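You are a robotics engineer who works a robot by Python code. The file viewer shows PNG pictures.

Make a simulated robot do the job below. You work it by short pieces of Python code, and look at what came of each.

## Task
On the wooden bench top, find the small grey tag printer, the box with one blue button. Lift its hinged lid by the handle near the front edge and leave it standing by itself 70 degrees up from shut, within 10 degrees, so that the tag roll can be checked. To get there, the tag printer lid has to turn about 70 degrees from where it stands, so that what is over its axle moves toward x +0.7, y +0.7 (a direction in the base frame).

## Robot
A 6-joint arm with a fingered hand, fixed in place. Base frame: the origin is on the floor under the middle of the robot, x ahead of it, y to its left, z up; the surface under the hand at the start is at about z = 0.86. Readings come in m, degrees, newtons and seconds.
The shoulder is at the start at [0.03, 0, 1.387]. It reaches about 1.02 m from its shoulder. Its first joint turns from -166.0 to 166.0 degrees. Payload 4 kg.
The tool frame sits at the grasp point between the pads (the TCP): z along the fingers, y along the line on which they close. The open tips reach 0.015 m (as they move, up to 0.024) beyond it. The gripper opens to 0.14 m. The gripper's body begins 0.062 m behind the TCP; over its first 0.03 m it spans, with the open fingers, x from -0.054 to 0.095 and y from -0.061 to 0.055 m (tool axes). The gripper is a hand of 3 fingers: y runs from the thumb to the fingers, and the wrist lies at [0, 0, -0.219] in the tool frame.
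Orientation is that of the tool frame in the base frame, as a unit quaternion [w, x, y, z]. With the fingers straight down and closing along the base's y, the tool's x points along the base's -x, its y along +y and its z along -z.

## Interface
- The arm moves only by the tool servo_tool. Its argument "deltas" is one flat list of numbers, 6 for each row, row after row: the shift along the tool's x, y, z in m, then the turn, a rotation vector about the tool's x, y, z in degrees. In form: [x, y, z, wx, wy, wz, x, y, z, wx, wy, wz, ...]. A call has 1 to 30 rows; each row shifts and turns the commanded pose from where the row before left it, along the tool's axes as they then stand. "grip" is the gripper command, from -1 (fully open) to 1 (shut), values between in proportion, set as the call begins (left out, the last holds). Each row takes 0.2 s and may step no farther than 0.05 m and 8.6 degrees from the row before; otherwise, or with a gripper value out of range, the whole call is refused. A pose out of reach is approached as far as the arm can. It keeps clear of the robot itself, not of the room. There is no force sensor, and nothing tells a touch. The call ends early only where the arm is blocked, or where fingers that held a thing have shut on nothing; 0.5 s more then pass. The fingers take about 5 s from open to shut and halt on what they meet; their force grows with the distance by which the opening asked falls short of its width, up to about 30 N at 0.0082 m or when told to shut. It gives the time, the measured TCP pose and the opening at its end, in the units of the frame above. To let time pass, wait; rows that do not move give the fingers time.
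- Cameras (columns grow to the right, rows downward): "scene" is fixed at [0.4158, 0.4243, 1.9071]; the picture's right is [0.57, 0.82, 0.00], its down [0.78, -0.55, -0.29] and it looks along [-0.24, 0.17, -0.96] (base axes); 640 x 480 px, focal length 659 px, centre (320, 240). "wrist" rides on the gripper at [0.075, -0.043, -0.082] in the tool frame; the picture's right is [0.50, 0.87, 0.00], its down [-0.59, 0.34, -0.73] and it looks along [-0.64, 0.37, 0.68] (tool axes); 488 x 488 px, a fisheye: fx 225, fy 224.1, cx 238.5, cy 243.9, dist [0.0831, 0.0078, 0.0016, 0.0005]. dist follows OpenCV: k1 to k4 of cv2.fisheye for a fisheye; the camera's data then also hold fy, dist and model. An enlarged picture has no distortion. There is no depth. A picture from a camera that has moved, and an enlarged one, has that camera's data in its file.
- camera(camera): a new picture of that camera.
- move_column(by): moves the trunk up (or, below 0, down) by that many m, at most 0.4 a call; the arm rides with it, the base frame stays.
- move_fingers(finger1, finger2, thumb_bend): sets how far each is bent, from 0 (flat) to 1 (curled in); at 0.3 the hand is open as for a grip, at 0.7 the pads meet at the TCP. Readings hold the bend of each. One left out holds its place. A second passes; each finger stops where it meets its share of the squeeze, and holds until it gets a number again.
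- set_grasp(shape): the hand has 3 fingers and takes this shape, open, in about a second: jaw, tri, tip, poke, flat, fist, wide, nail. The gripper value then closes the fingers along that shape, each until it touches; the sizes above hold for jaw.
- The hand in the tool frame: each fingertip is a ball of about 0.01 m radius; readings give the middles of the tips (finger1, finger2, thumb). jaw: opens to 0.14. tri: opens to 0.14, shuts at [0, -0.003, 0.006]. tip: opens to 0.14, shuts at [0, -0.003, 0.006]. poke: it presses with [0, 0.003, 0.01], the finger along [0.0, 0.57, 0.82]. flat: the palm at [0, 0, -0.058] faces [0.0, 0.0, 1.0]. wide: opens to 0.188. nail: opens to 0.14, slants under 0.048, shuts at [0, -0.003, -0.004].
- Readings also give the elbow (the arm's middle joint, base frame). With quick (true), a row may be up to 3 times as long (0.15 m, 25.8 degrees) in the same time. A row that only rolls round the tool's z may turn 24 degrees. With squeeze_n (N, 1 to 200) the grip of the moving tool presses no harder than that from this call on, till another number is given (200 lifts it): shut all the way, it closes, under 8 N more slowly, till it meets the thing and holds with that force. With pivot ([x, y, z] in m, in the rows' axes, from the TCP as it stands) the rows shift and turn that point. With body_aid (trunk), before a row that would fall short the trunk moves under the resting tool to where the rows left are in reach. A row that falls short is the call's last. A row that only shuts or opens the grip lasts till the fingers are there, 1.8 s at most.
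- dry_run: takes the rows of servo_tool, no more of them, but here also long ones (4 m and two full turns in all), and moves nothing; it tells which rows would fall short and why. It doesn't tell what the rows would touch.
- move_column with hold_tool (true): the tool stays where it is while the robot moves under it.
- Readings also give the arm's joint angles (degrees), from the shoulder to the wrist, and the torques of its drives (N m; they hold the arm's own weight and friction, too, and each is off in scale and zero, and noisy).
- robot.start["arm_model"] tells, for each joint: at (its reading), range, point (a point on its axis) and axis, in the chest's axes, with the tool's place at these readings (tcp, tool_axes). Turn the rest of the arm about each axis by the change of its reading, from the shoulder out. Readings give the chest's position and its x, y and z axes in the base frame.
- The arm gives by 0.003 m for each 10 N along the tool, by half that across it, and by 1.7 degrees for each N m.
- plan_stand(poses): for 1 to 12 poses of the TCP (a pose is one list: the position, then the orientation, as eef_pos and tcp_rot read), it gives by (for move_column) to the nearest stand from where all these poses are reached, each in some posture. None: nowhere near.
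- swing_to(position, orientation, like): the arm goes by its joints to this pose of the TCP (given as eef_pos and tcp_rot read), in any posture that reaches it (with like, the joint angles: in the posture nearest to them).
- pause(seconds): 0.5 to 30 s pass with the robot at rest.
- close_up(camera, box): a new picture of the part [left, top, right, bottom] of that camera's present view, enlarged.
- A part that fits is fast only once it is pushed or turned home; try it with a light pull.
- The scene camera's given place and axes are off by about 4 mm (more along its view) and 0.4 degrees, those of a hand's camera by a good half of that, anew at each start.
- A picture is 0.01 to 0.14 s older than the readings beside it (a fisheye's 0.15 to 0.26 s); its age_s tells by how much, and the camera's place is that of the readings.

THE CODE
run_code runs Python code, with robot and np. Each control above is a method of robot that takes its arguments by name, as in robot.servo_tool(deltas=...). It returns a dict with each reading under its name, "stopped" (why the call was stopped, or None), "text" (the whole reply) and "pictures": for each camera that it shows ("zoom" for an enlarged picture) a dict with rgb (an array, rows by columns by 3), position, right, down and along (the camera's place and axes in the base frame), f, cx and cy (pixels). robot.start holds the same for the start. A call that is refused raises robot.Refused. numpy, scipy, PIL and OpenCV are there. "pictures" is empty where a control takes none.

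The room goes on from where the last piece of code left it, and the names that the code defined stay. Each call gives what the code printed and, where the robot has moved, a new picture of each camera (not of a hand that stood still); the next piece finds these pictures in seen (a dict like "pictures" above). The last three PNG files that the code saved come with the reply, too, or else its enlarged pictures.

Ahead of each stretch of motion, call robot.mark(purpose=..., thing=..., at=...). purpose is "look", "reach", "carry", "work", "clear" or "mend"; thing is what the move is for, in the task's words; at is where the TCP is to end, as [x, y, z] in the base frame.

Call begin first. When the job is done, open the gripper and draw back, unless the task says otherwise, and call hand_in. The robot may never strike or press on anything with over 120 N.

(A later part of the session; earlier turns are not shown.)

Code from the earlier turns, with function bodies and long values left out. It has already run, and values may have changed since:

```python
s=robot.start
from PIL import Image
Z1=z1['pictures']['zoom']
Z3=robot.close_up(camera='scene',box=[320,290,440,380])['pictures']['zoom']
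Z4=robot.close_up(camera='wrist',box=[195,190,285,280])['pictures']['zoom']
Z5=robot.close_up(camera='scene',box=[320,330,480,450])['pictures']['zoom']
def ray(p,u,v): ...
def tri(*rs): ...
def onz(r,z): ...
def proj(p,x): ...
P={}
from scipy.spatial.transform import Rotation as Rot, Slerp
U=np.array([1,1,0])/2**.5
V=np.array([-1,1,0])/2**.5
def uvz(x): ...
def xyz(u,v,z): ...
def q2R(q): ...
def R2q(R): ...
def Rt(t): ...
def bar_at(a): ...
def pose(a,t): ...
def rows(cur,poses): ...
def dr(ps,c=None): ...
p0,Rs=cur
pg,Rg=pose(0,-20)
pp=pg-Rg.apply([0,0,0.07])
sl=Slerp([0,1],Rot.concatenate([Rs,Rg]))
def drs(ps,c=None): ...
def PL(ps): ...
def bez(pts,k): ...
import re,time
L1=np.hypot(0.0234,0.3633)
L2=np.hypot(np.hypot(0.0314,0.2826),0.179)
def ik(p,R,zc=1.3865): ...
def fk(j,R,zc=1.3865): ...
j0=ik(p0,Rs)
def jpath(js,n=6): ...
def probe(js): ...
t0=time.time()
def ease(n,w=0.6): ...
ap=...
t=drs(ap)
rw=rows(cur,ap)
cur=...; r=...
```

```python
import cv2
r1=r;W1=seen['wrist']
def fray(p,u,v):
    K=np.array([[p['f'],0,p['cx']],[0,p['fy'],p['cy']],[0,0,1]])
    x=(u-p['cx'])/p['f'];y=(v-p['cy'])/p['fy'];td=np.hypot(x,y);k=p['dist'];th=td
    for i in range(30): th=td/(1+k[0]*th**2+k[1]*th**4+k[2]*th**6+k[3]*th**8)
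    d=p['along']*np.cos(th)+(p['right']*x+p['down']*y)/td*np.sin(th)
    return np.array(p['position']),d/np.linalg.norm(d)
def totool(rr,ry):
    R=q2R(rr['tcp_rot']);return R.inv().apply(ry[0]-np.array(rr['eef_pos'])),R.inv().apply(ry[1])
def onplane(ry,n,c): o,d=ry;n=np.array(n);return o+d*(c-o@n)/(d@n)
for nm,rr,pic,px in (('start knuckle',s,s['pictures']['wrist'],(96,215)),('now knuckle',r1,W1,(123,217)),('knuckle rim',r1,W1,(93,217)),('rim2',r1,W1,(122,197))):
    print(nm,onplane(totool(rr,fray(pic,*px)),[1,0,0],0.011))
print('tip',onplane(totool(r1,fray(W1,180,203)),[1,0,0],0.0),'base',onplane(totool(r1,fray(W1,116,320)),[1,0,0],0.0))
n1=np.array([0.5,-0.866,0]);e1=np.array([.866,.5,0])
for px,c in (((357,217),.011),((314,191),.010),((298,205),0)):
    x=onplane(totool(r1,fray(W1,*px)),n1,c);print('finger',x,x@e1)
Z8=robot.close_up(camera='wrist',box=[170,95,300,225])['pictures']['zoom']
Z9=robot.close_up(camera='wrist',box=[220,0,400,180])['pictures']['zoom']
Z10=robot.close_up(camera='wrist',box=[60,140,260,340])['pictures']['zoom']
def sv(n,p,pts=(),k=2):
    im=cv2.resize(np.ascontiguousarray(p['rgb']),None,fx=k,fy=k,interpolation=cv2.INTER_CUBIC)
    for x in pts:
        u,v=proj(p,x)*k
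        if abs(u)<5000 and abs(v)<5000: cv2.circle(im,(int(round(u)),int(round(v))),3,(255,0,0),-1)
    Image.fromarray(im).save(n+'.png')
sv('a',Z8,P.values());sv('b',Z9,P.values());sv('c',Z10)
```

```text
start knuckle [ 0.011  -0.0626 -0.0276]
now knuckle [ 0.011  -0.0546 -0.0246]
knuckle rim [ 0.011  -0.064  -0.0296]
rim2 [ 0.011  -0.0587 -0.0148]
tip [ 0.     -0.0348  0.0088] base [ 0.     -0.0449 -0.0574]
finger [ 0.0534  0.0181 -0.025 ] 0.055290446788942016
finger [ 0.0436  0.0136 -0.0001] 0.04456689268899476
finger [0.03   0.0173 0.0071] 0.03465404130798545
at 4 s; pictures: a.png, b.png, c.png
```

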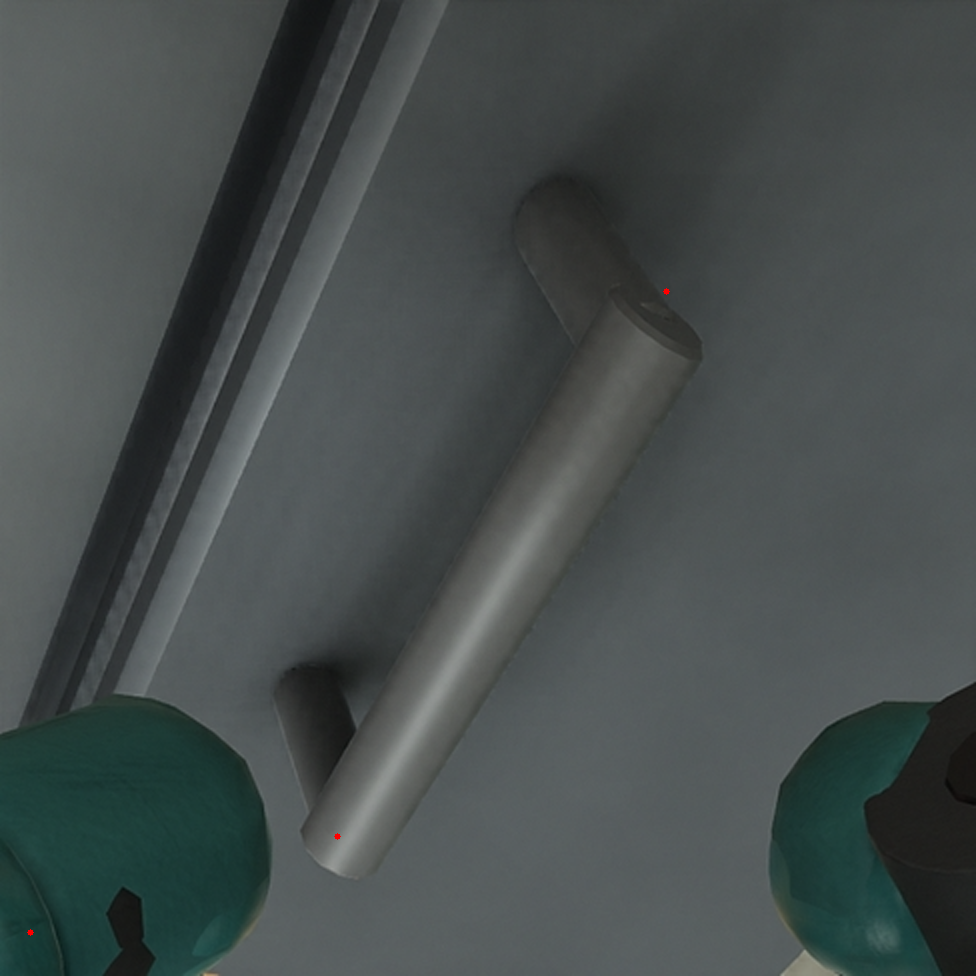

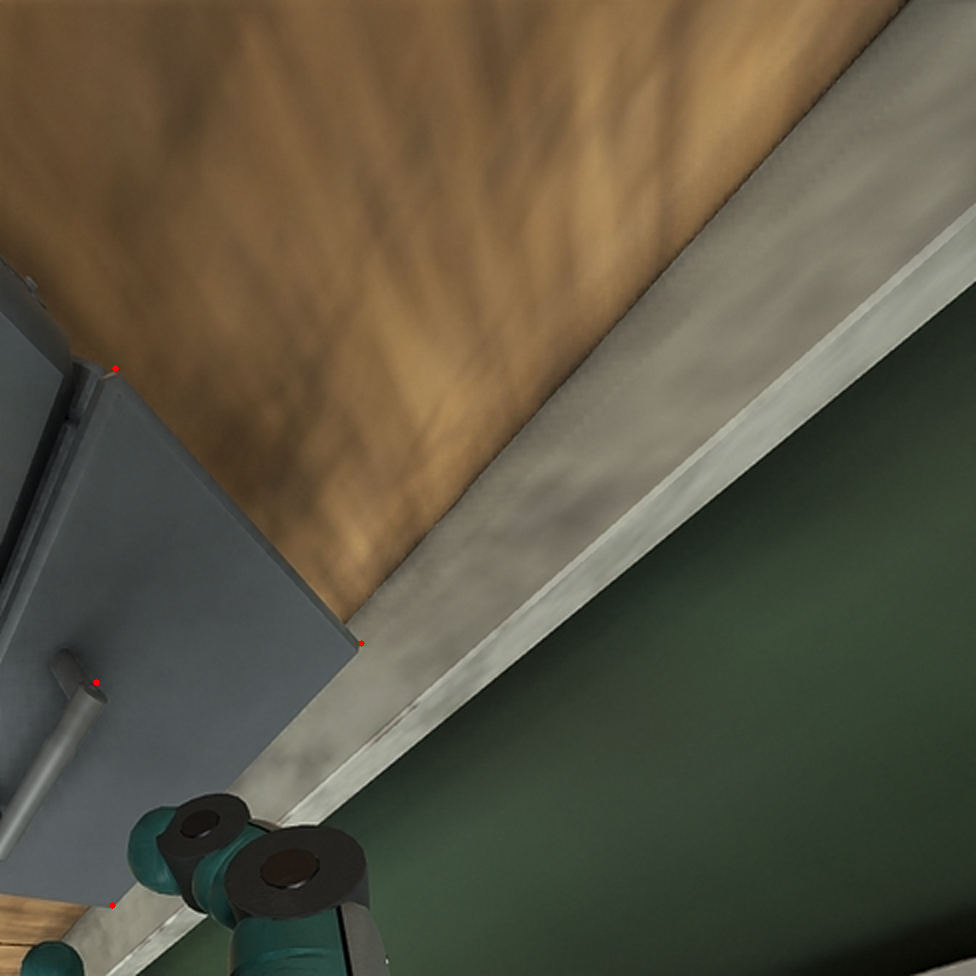

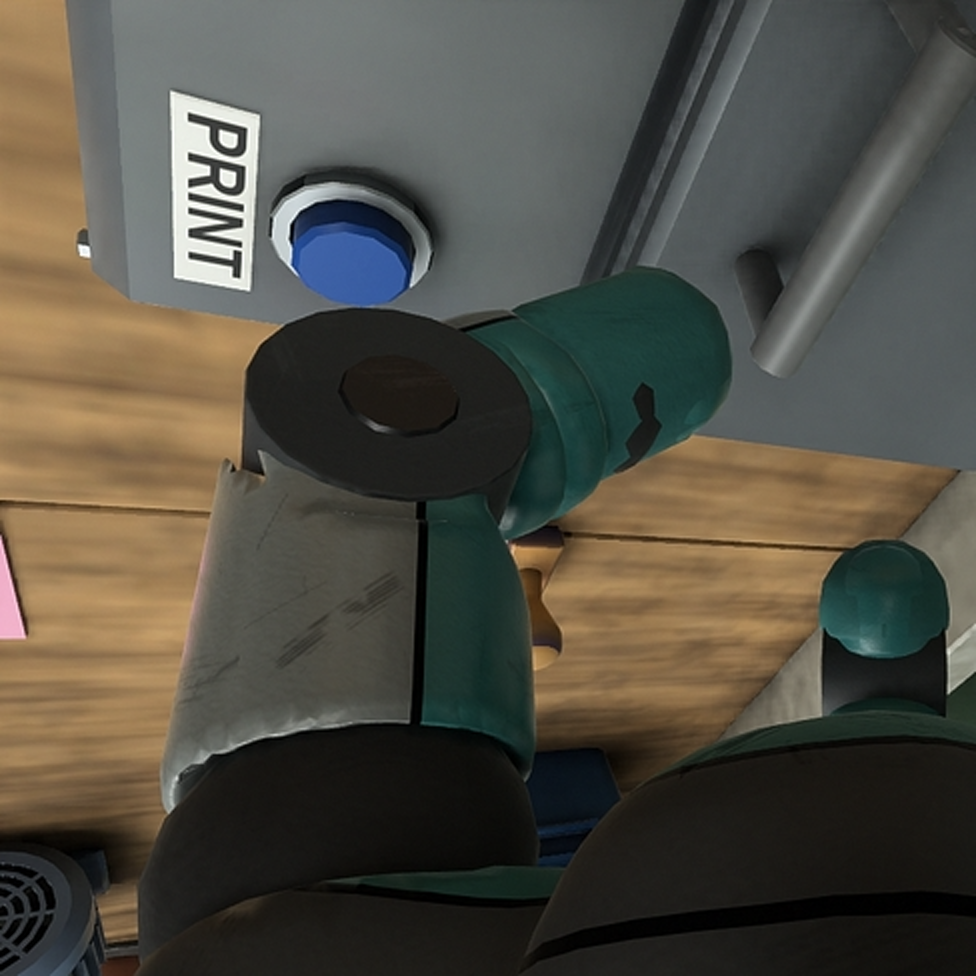

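```python
for n,a,b,c in (('h_oth',ray(Z3,582/2,163/2),ray(Z4,310,214),ray(Z8,657/2,319/2)),('h_btn',ray(Z3,487/2,778/2),ray(Z4,151,244),ray(Z8,340/2,848/2)),
   ('b_oth',ray(Z1,522,121),ray(Z4,461,324),ray(Z9,355/2,652/2)),('f_oth',ray(Z1,286,82),ray(Z4,418,108),ray(Z9,120/2,388/2)),('btn',ray(Z1,151,310),ray(Z4,52,86),ray(Z10,352/2,263/2))):
    x,e=tri(a,b,c);print(n,uvz(x),np.array(e),uvz(tri(b,c)[0]),uvz(tri(a,c)[0]))
for px in ((563,225),(305,695)):
    print('post base',uvz(onplane(ray(Z8,px[0]/2,px[1]/2),U,0.636)),uvz(onz(ray(Z8,px[0]/2,px[1]/2),0.999)))
def svc(n,p,rr,k=2,pts=()):
    im=cv2.resize(np.ascontiguousarray(p['rgb']),None,fx=k,fy=k,interpolation=cv2.INTER_CUBIC)
    R=q2R(rr['tcp_rot'])
    for t in rr['fingertips']:
        c=np.array(rr['eef_pos'])+R.apply(t);d=c-p['position'];d/=np.linalg.norm(d);a=np.cross(d,[0,0,1.]);a/=np.linalg.norm(a);b=np.cross(d,a)
        for th in np.linspace(0,6.28,40):
            u,v=proj(p,c+0.01*(a*np.cos(th)+b*np.sin(th)))*k;cv2.circle(im,(int(u),int(v)),2,(255,255,0),-1)
    for x in pts:
        u,v=proj(p,x)*k
        if abs(u)<5000 and abs(v)<5000: cv2.circle(im,(int(round(u)),int(round(v))),3,(255,0,0),-1)
    Image.fromarray(im).save(n+'.png')
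Z11=robot.close_up(camera='wrist',box=[140,100,340,300])['pictures']['zoom']
svc('a',Z11,r1)
Z12=robot.close_up(camera='wrist',box=[210,0,295,85])['pictures']['zoom'];sv('b',Z12)
```

```text
h_oth [0.6354 0.1897 1.0315] [0.0008 0.0011 0.0015] [0.6338 0.1898 1.0331] [0.6352 0.1893 1.0332]
h_btn [0.6358 0.1123 1.0306] [0.0003 0.0008 0.0008] [0.6357 0.1122 1.0307] [0.636  0.1123 1.0317]
b_oth [0.7687 0.2474 1.    ] [0.0017 0.0012 0.0025] [0.7808 0.2471 0.99  ] [0.7683 0.2468 1.0014]
f_oth [0.6156 0.2479 0.9966] [0.0013 0.0013 0.0019] [0.6208 0.2478 0.9883] [0.6147 0.2466 1.0037]
btn [0.5562 0.0892 1.    ] [0.001  0.0006 0.0013] [0.5571 0.0886 0.9989] [0.5563 0.0891 1.0007]
post base [0.636  0.1851 1.0056] [0.6397 0.1834 0.999 ]
post base [0.636  0.1154 1.004 ] [0.6388 0.1119 0.999 ]
at 4 s; pictures: a.png, b.png
```

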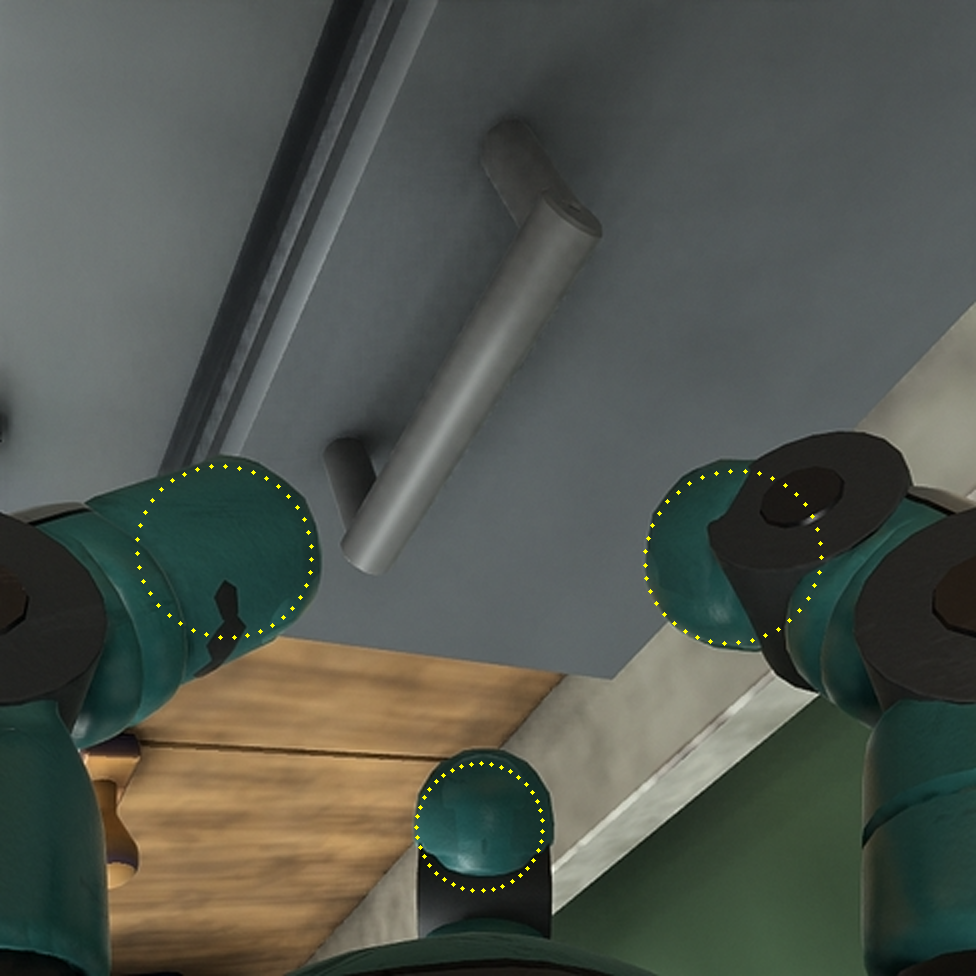

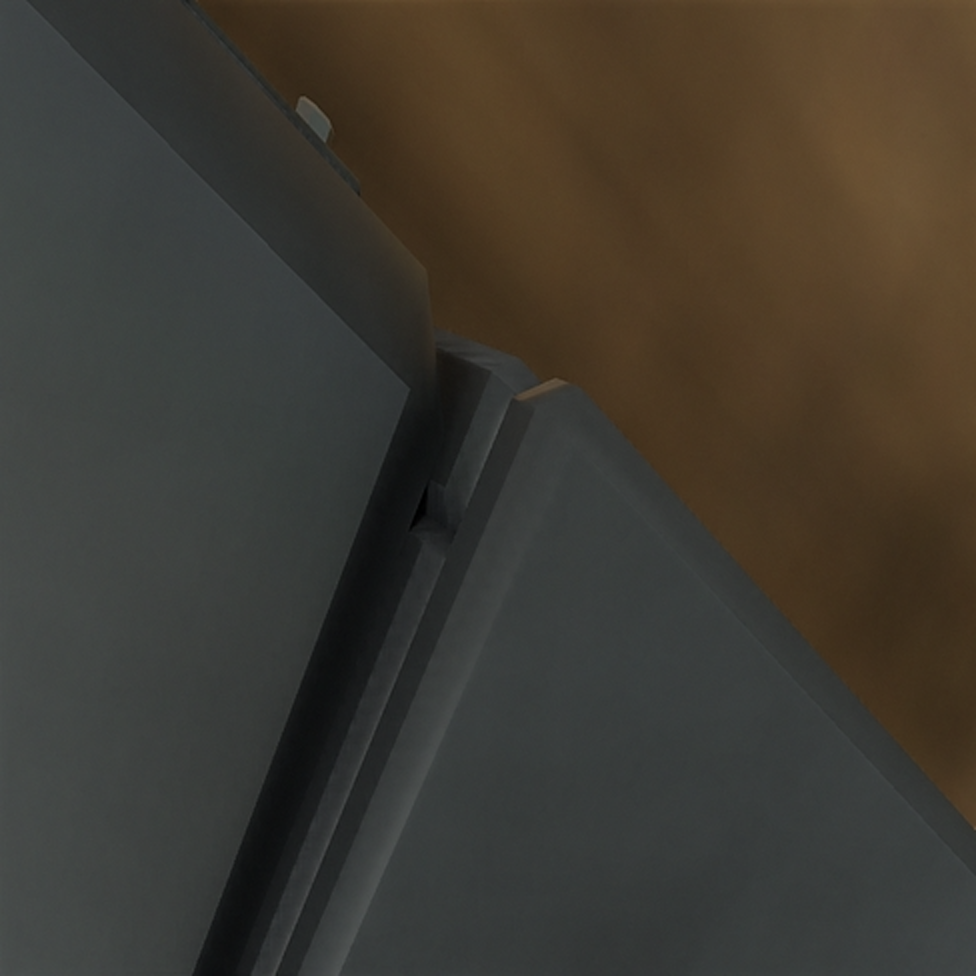

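```python
BAR=xyz(0.6356,0.151,1.0312);HINGE=xyz(0.771,0.151,0.992)
BT=np.array([0,-0.0056,0.0035])
def meas(rr): return np.array(rr['eef_pos']),q2R(rr['tcp_rot'])
pg,Rg=pose(0,-20)
m=meas(r1);sl2=Slerp([0,1],Rot.concatenate([m[1],Rg]))
ps=[(m[0]+(pg-m[0])*k,sl2(min(k,1))) for k in ease(6)]
t=drs(ps,m);print(t)
robot.mark(purpose='reach',thing='tag printer lid handle',at=[float(x) for x in pg])
r2=robot.servo_tool(deltas=rows(m,ps));print(r2['text'],pg)
Z13=robot.close_up(camera='wrist',box=[140,100,340,300])['pictures']['zoom']
svc('a',Z13,r2,pts=[BAR+V*k for k in (-.039,-.018,0,.018,.039)])
```

```text
every row is in reach
t: 5.7
eef_pos: [0.3459, 0.5584, 1.0366]
tcp_rot: [0.067, 0.378, 0.909, 0.16]
grip_width: 0.0497
shape: jaw
bend: [0.56, 0.56, 0.56]
fingertips: [[0.0301, 0.0166, 0.005], [-0.0303, 0.0173, 0.0045], [0.0003, -0.035, 0.0061]]
joint angles: [-62.6, 63.9, 0.0, 154.7, -6.3, 71.0, 18.7]
joint torques: [0.1, -24.89, 0.52, -6.87, 0.0, -0.35, 0.0]
elbow: [0.1827, 0.2883, 1.5457]
joints allow a turn about the tool's z of: [150.0, -190.0]
trunk travel left (down, up): [-0.386, 0.204]
chest position: [-0.0002, -0.0003, 1.386]
chest axes: [[1.0, 0.0, -0.0001], [0.0, 1.0, -0.0002], [0.0001, 0.0002, 1.0]] [0.3455 0.5591 1.0364]
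at 6 s; pictures: scene, wrist, a.png
```

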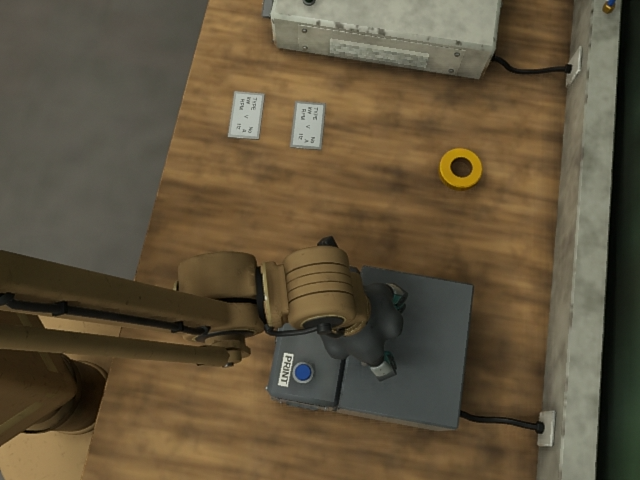

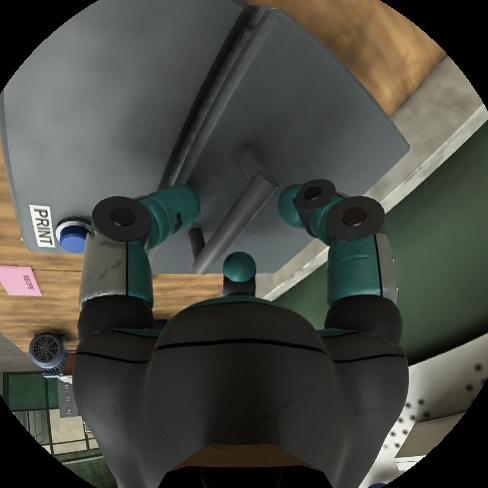

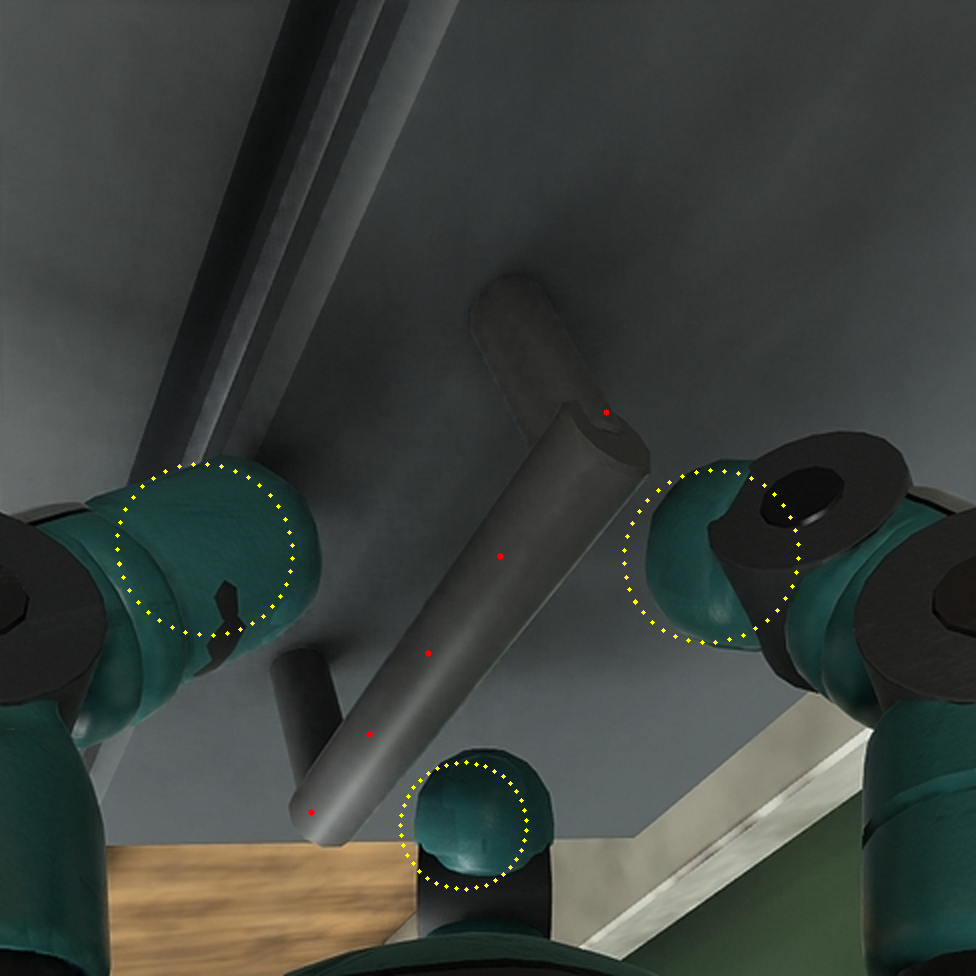

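```python
w0=s['pictures']['wrist'];Rs0=q2R(s['tcp_rot'])
CR=np.array([0.5,0.866,0]);CA=np.array([-0.6355,0.3669,0.6794]);CA/=np.linalg.norm(CA);CD=np.cross(CA,CR);CP=np.array([0.0745,-0.043,-0.082])
print(Rs0.inv().apply(w0['position']-s['eef_pos']),Rs0.inv().apply(w0['along']),CD)
def tcam(p): q=dict(p);q.update(position=CP,right=CR,down=CD,along=CA);return q
def pose_from_pic(p):
    R=Rot.from_matrix(np.column_stack([p['right'],p['down'],p['along']])@np.column_stack([CR,CD,CA]).T);return p['position']-R.apply(CP),R
print(pose_from_pic(Z13)[0],R2q(pose_from_pic(Z13)[1]),pose_from_pic(Z11)[0])
T=tcam(Z13)
from scipy.optimize import least_squares
f=lambda c:np.r_[proj(T,c+[.0387,0,0])*2-[606,436],proj(T,c-[.0387,0,0])*2-[322,820]]
o=least_squares(f,np.zeros(3));print(o.x,o.fun)
for t in r2['fingertips']: print(proj(T,t)*2)
print(uvz(tri(ray(Z13,303,218),ray(Z8,657/2,319/2),ray(Z3,291,81.5))[0]),uvz(tri(ray(Z13,161,410),ray(Z8,170,424),ray(Z3,243.5,389))[0]))
```

```text
[ 0.0737 -0.0419 -0.0822] [-0.6342  0.3652  0.6814] [-0.5883  0.3397 -0.7338]
[0.3465 0.5601 1.0386] [np.float64(0.06659913987459073), np.float64(0.37705172781509977), np.float64(0.9099078485939435), np.float64(0.15957523675919752)] [0.3276 0.5422 1.1019]
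[-0.0024 -0.0054  0.006 ] [ 1.4118  1.0645 -2.1215 -1.5997]
[730.1281 567.1994]
[478.4637 833.7281]
[224.3729 561.4301]
[0.6351 0.1892 1.0337] [0.6361 0.1125 1.0325]
at 6 s; pictures: none, as the robot has not moved
```

```python
r3=robot.servo_tool(deltas=[0,0,0.0015,0,0,0]+[0]*6*4,grip=1,squeeze_n=20);print(r3['text'])
Z14=robot.close_up(camera='wrist',box=[140,100,340,300])['pictures']['zoom']
sv('a',Z14)
```

```text
t: 7.1
eef_pos: [0.3467, 0.5595, 1.0356]
tcp_rot: [0.067, 0.378, 0.909, 0.16]
grip_width: 0.0181
shape: jaw
bend: [0.63, 0.63, 0.65]
fingertips: [[0.0184, 0.0109, 0.0069], [-0.0185, 0.0109, 0.0068], [-0.0002, -0.021, 0.0064]]
joint angles: [-62.6, 64.1, 0.0, 154.8, -6.3, 71.1, 18.7]
joint torques: [0.51, -24.17, 0.47, -7.5, -0.15, -0.66, 0.01]
elbow: [0.1841, 0.2909, 1.5473]
joints allow a turn about the tool's z of: [150.0, -190.0]
trunk travel left (down, up): [-0.386, 0.204]
chest position: [-0.0004, -0.0004, 1.386]
chest axes: [[1.0, 0.0, 0.0], [0.0, 1.0, -0.0002], [0.0, 0.0002, 1.0]]
at 7 s; pictures: scene, wrist, a.png
```

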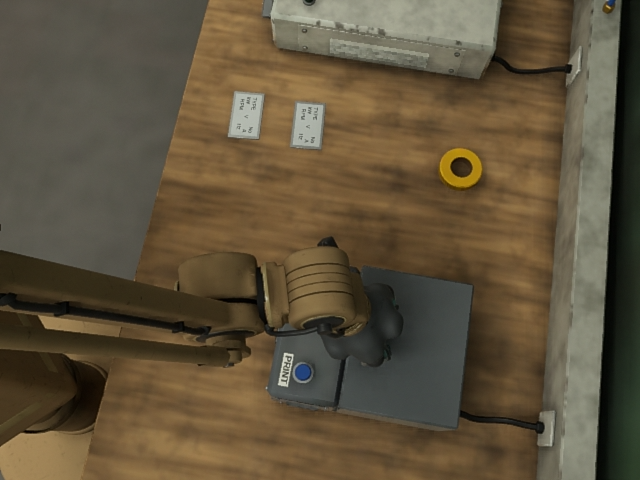

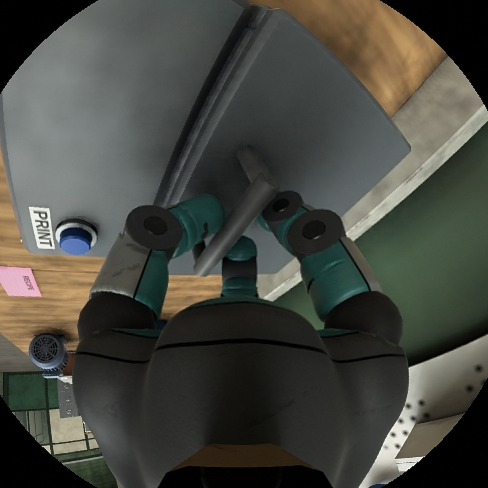

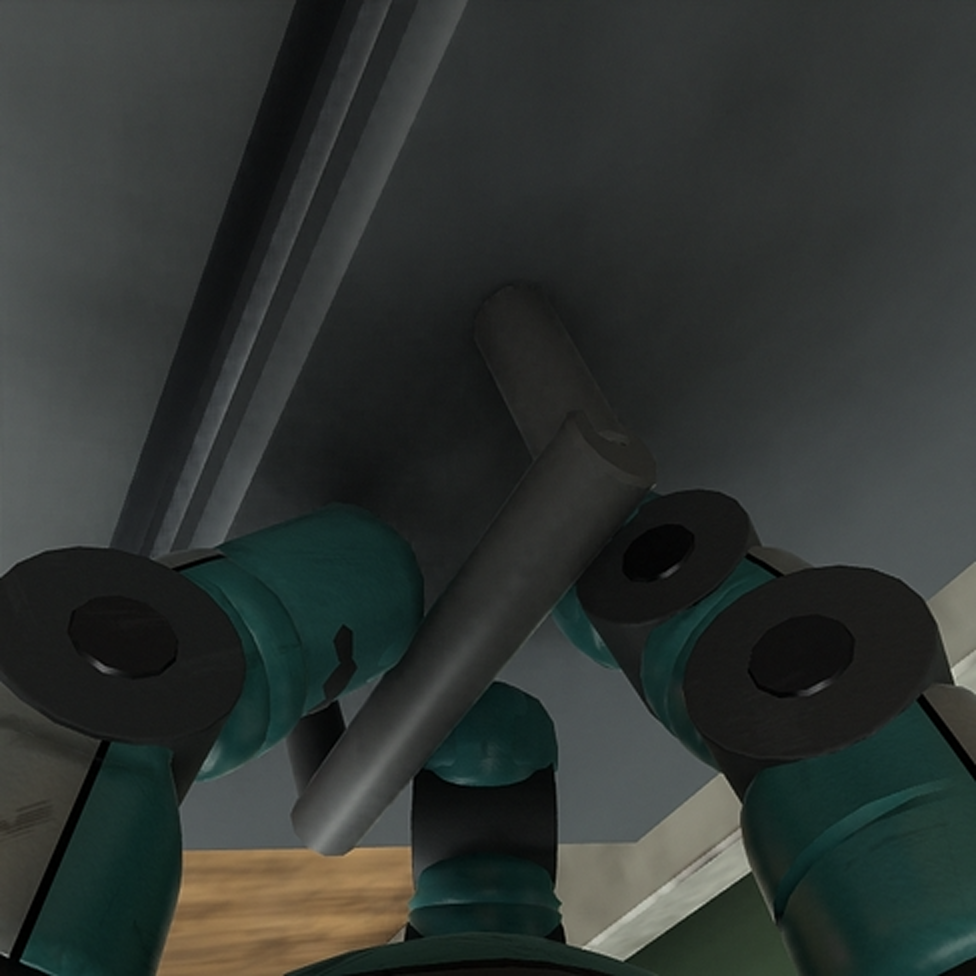

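```python
BT=np.array([0,-0.0052,0.0045])
pm=(np.array(r3['eef_pos'])+pose_from_pic(Z14)[0])/2
BAR=pm+Rg.apply(BT);print(uvz(BAR))
HINGE=xyz(0.771,BAR@V,0.993)
S0=seen['scene'];W3=seen['wrist']
Z15=robot.close_up(camera='wrist',box=[350,100,450,200])['pictures']['zoom']
Z16=robot.close_up(camera='scene',box=[400,350,520,440])['pictures']['zoom']
def tilt(a): return -20+26*(1-(1-min(a,70)/70)**2)
cur=pose(0,-20)
As=[1.5,4,7.5,11.5,15.5,19.5,23.5,27,30]
ps=[pose(a,tilt(a)) for a in As];print(drs(ps))
robot.mark(purpose='work',thing='tag printer lid',at=[float(x) for x in pose(70,6)[0]])
r4=robot.servo_tool(deltas=rows(cur,ps));cur=ps[-1];print(r4['text'],cur[0])
Z17=robot.close_up(camera='wrist',box=[140,100,340,300])['pictures']['zoom'];sv('a',Z17)
Z18=robot.close_up(camera='scene',box=[320,330,480,450])['pictures']['zoom'];sv('b',Z18)
```

```text
[0.6373 0.1507 1.03  ]
every row is in reach
t: 9.6
eef_pos: [0.3733, 0.5859, 1.0951]
tcp_rot: [0.01, 0.386, 0.922, 0.02]
grip_width: 0.0128
shape: jaw
bend: [0.71, 0.72, 0.65]
fingertips: [[0.0064, 0.0043, 0.0039], [-0.0091, 0.0046, 0.0048], [0.0002, -0.0196, 0.0059]]
joint angles: [-60.0, 63.9, 0.0, 133.9, -0.9, 87.6, 15.5]
joint torques: [-0.15, -29.63, 0.53, -10.16, 0.4, 0.1, -0.08]
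elbow: [0.1948, 0.2864, 1.5485]
joints allow a turn about the tool's z of: [150.0, -180.0]
trunk travel left (down, up): [-0.386, 0.204]
chest position: [0.0012, 0.0022, 1.3875]
chest axes: [[1.0, -0.0001, -0.0008], [0.0001, 1.0, -0.0008], [0.0008, 0.0008, 1.0]] [0.3734 0.5865 1.0966]
at 10 s; pictures: scene, wrist, a.png, b.png
```

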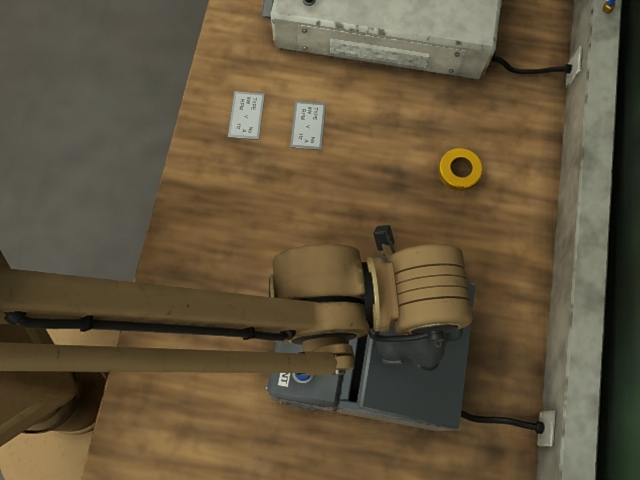

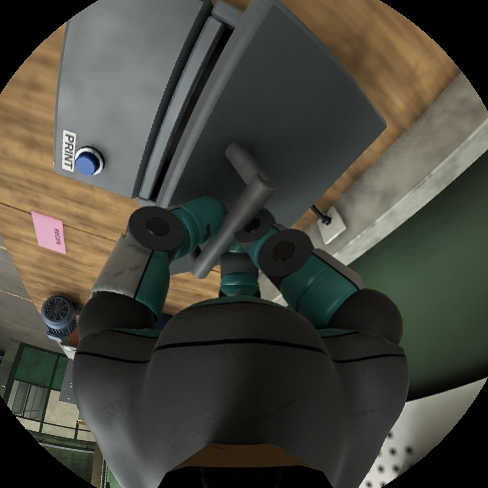

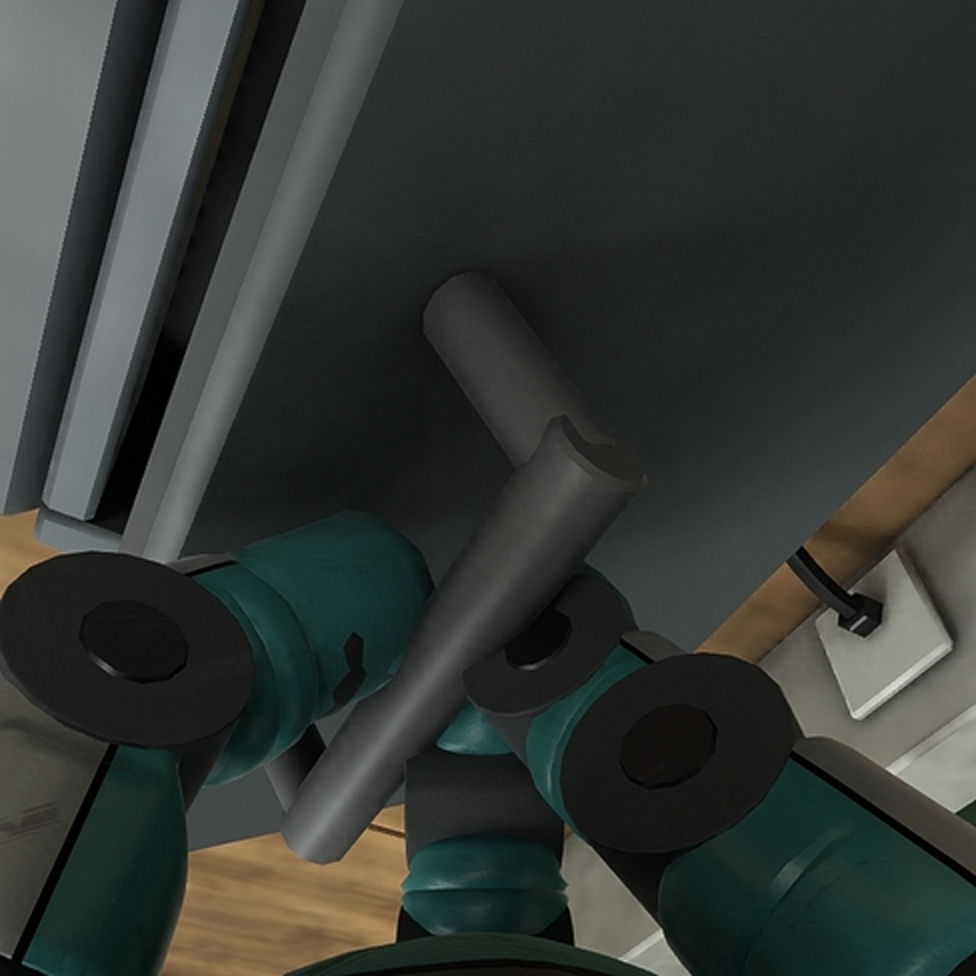

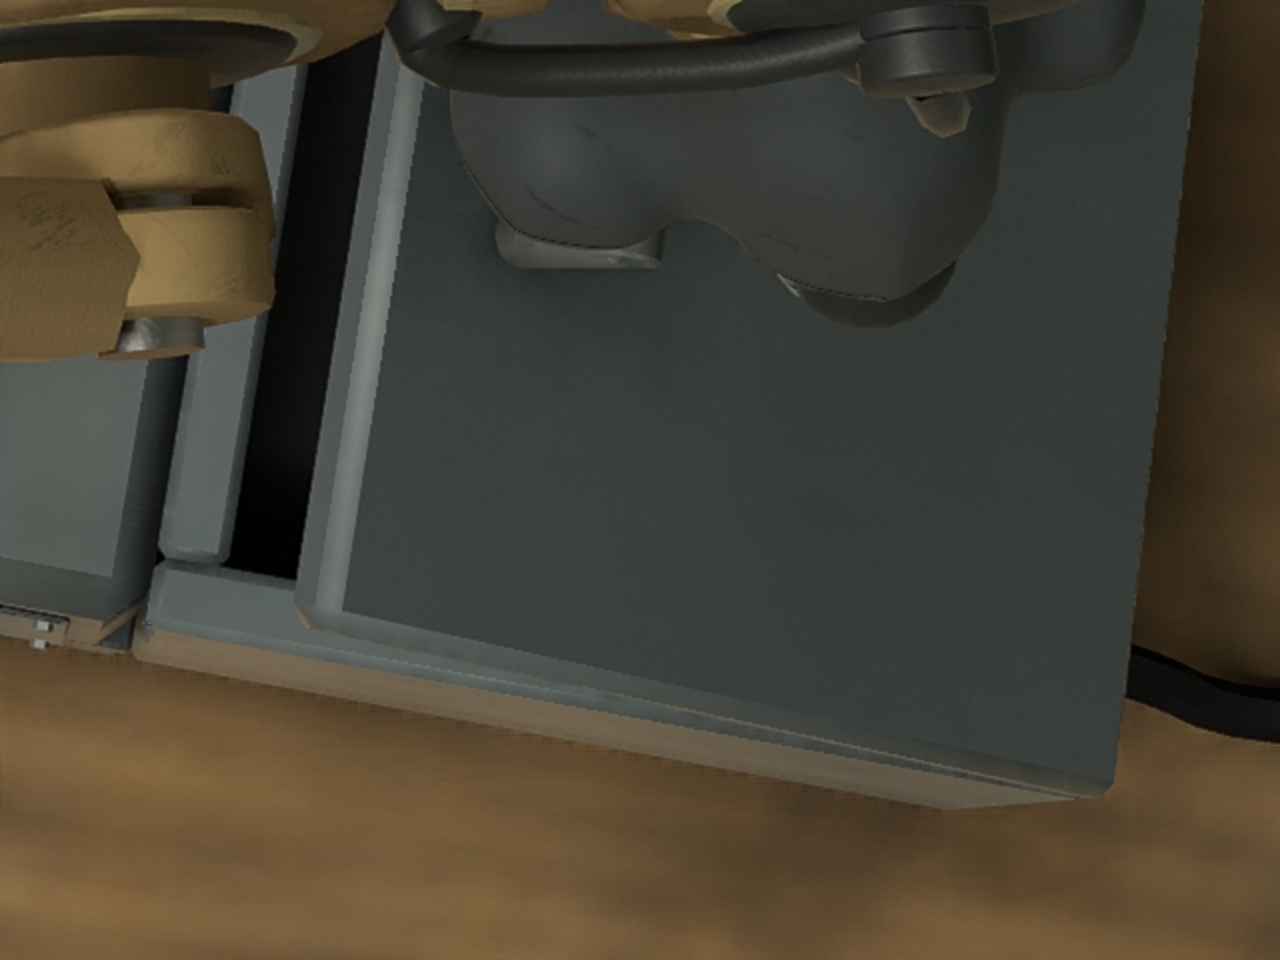

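```python
def barfit(Zp,a,b):
    T=tcam(Zp);f=lambda c:np.r_[proj(T,c+[.0387,0,0])*2-a,proj(T,c-[.0387,0,0])*2-b]
    o=least_squares(f,np.zeros(3));return o.x,o.fun
print(barfit(Z14,[612,447],[324,829]),barfit(Z17,[602,452],[312,836]))
# scene: corners on the button side, in the plane v=const
for n,Zp,px in (('f0',Z5,(170,608)),('f1',Z18,(344,611)),('b0',Z5,(1092,776)),('b1',Z18,(1112,780))):
    print(n,uvz(onplane(ray(Zp,px[0]/2,px[1]/2),V,0.055)))
W4=seen['wrist']
Z19=robot.close_up(camera='wrist',box=[330,70,430,170])['pictures']['zoom']
Z20=robot.close_up(camera='wrist',box=[195,160,305,270])['pictures']['zoom']
sv('a',Z15);sv('b',Z19);sv('c',Z20)
```

```text
(array([-0.0025, -0.0048,  0.0045]), array([ 1.1962,  0.9167, -1.8022, -1.3812])) (array([-0.0025, -0.0064,  0.0025]), array([ 0.4485,  0.3408, -0.6802, -0.5168]))
f0 [0.6146 0.055  0.9865]
f1 [0.6393 0.055  1.0668]
b0 [0.7711 0.055  0.9889]
b1 [0.7747 0.055  0.9879]
at 10 s; pictures: a.png, b.png, c.png
```

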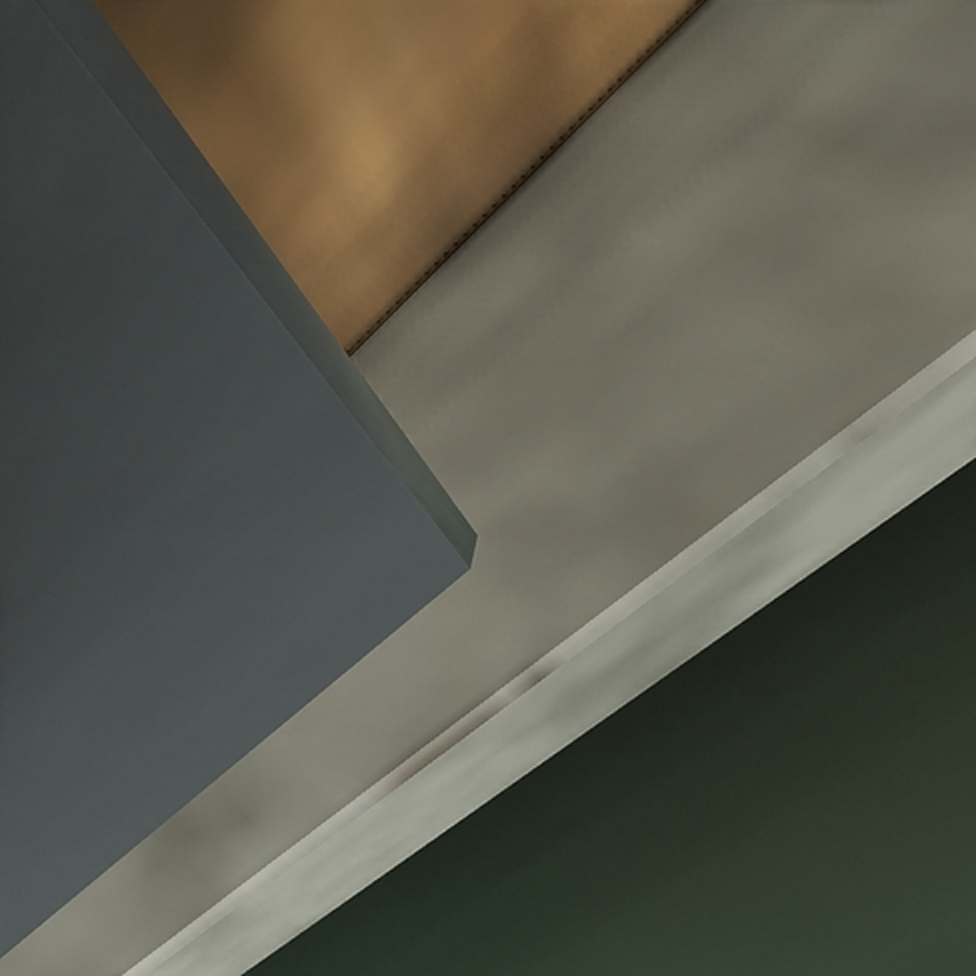

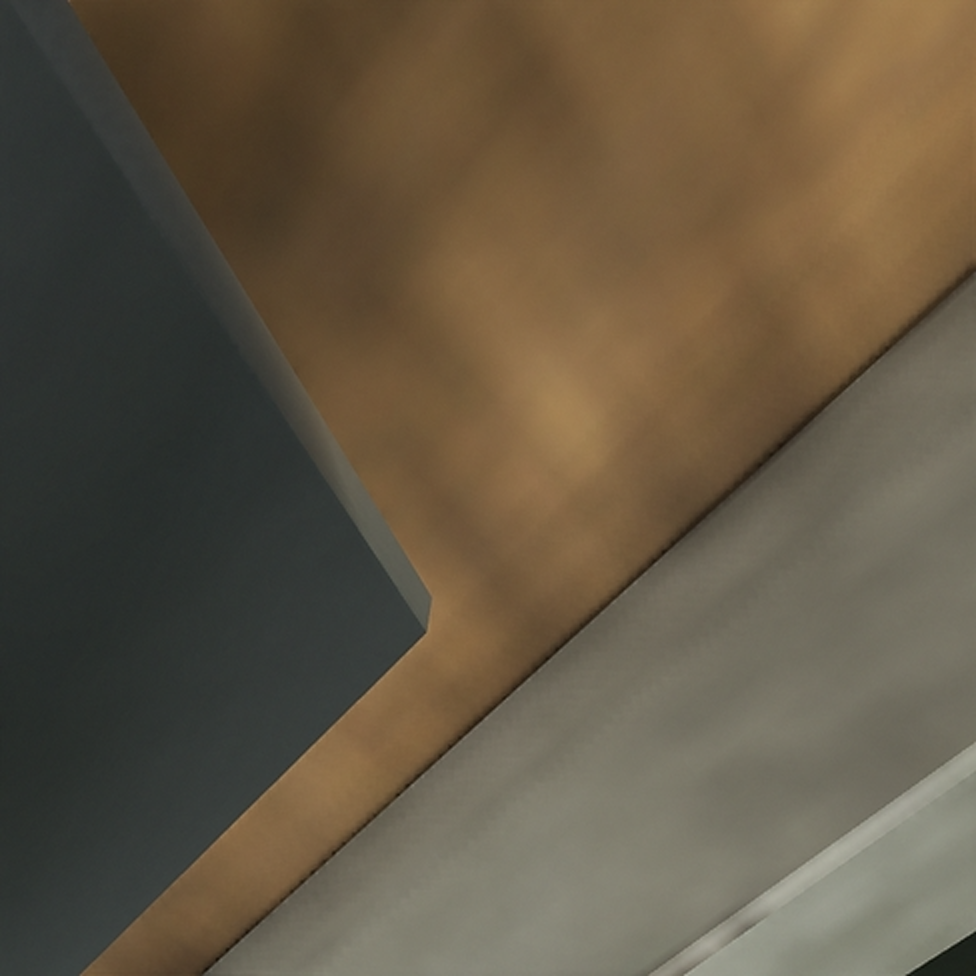

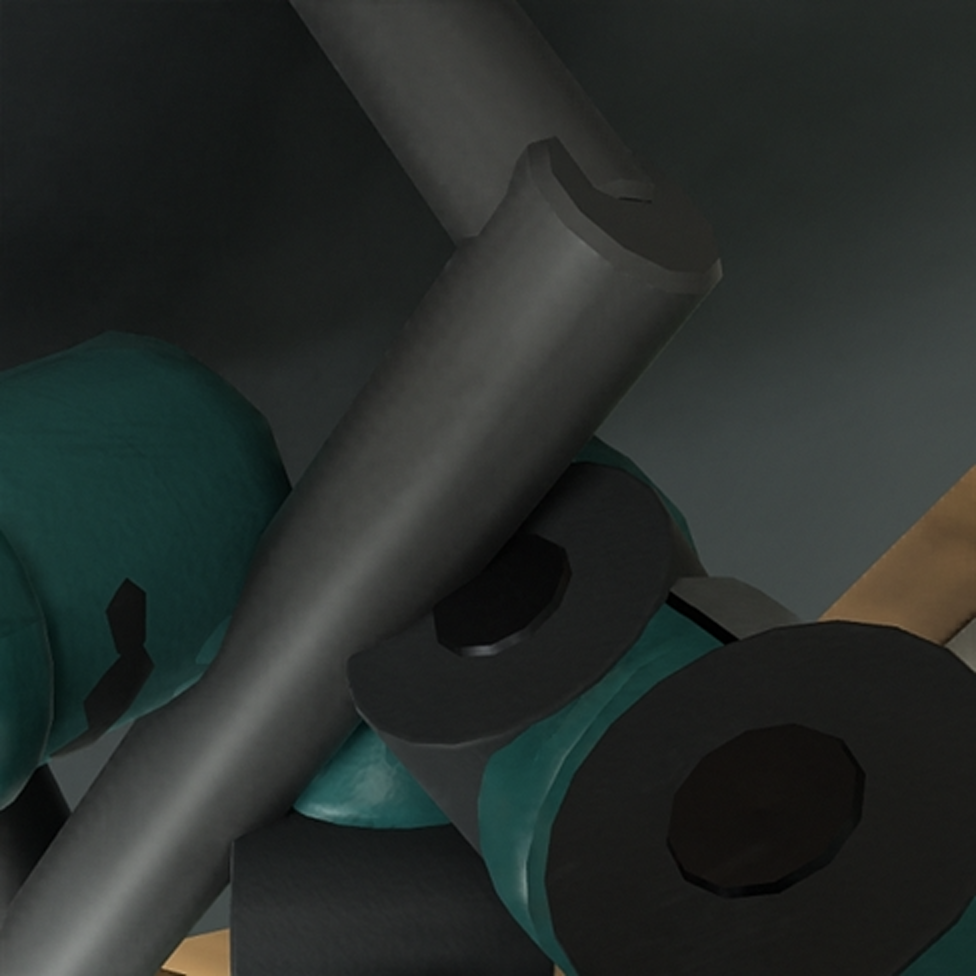

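```python
def line2(ry):
    o,d=ry;return np.array([o@U,0,o[2]]),np.array([d@U,0,d[2]])/np.hypot(d@U,d[2])
def inter(*rs): return tri(*[line2(r) for r in rs])[0][[0,2]]
b0=inter(ray(Z5,546,388),ray(Z15,471/2,568/2));b1=inter(ray(Z18,556,390),ray(Z19,427/2,632/2));print(b0,b1)
print(uvz(onplane(ray(Z15,471/2,568/2),U,b0[0])),uvz(onplane(ray(Z19,427/2,632/2),U,b1[0])))
def barw(Zp,rr,bt):
    p,R=pose_from_pic(Zp);a=p+R.apply(bt);p,R=meas(rr);b=p+R.apply(bt);print(uvz(a),uvz(b));return uvz((a+b)/2)[[0,2]]
h0=barw(Z14,r3,[-0.0025,-0.0048,0.0045]);h1=barw(Z17,r4,[-0.0025,-0.0064,0.0025])
for h,b in((h0,b0),(h1,b1)): d=h-b;print(np.linalg.norm(d),np.degrees(np.arctan2(d[1],-d[0])))
def rot2(a): a=np.radians(a);return np.array([[np.cos(a),np.sin(a)],[-np.sin(a),np.cos(a)]])
o=least_squares(lambda x:np.r_[x[:2]+rot2(x[2])@(b0-x[:2])-b1,0.5*(x[:2]+rot2(x[2])@(h0-x[:2])-h1)],[.77,.99,30]);print(o.x,o.fun)
# post base
T=tcam(Z17);print(onplane(ray(T,466/2,318/2),[1,0,0],-0.0025+0.0342));T=tcam(Z14);print(onplane(ray(T,517/2,330/2),[1,0,0],-0.0025+0.0342))
```

```text
[0.7685 1.0022] [0.7711 1.0059]
[0.7685 0.2458 1.0022] [0.7711 0.2455 1.0059]
[0.6376 0.1485 1.0305] [0.6378 0.148  1.0297]
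[0.6737 0.1487 1.0927] [0.672  0.1479 1.0923]
0.1337397403767708 12.03249513856681
0.1309526090441902 41.38224081163159
[ 0.7764  0.9981 29.3498] [ 0.0004 -0.0004 -0.0008  0.0007]
[ 0.0317 -0.0201  0.0267]
[ 0.0317 -0.0129  0.0315]
at 10 s; pictures: none, as the robot has not moved
```

```python
A0=29.5
Rc=Rt(tilt(30));BT=np.array([-0.0025,-0.0064,0.0025])
vb=0.1483
HINGE=xyz(0.7735,vb,0.9965)
barnow=xyz(h1[0],vb,h1[1])
BAR=HINGE+Rot.from_rotvec(V*np.radians(-A0)).apply(barnow-HINGE);print(uvz(BAR))
cur=(barnow-Rc.apply(BT),Rc)
As=[31.5,34.5,38.5,42.5,46.5,50.5,54,56.5]
ps=[pose(a,tilt(a)) for a in As];print(drs(ps+[pose(a,tilt(a)) for a in (60,65,70)]))
r5=robot.servo_tool(deltas=rows(cur,ps),squeeze_n=12);cur=ps[-1];print(r5['text'],cur[0])
Z21=robot.close_up(camera='wrist',box=[140,100,340,300])['pictures']['zoom'];sv('a',Z21)
Z22=robot.close_up(camera='scene',box=[320,330,480,450])['pictures']['zoom'];sv('b',Z22)
```

```text
[0.6386 0.1483 1.0305]
every row is in reach
t: 11.7
eef_pos: [0.4134, 0.6258, 1.1283]
tcp_rot: [-0.013, 0.382, 0.923, -0.041]
grip_width: 0.0068
shape: jaw
bend: [0.71, 0.7, 0.65]
fingertips: [[0.0078, 0.0048, 0.0048], [-0.0091, 0.0046, 0.0048], [0.0002, -0.0196, 0.0059]]
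joint angles: [-58.3, 72.6, 0.0, 115.9, 0.8, 94.8, 13.3]
joint torques: [-1.5, -36.89, 0.55, -15.44, 0.55, 1.19, 0.08]
elbow: [0.2135, 0.2928, 1.4959]
joints allow a turn about the tool's z of: [150.0, -180.0]
trunk travel left (down, up): [-0.386, 0.204]
chest position: [0.0017, 0.0016, 1.3872]
chest axes: [[1.0, 0.0, -0.0015], [0.0, 1.0, -0.002], [0.0015, 0.002, 1.0]] [0.4124 0.6256 1.1297]
at 12 s; pictures: scene, wrist, a.png, b.png
```

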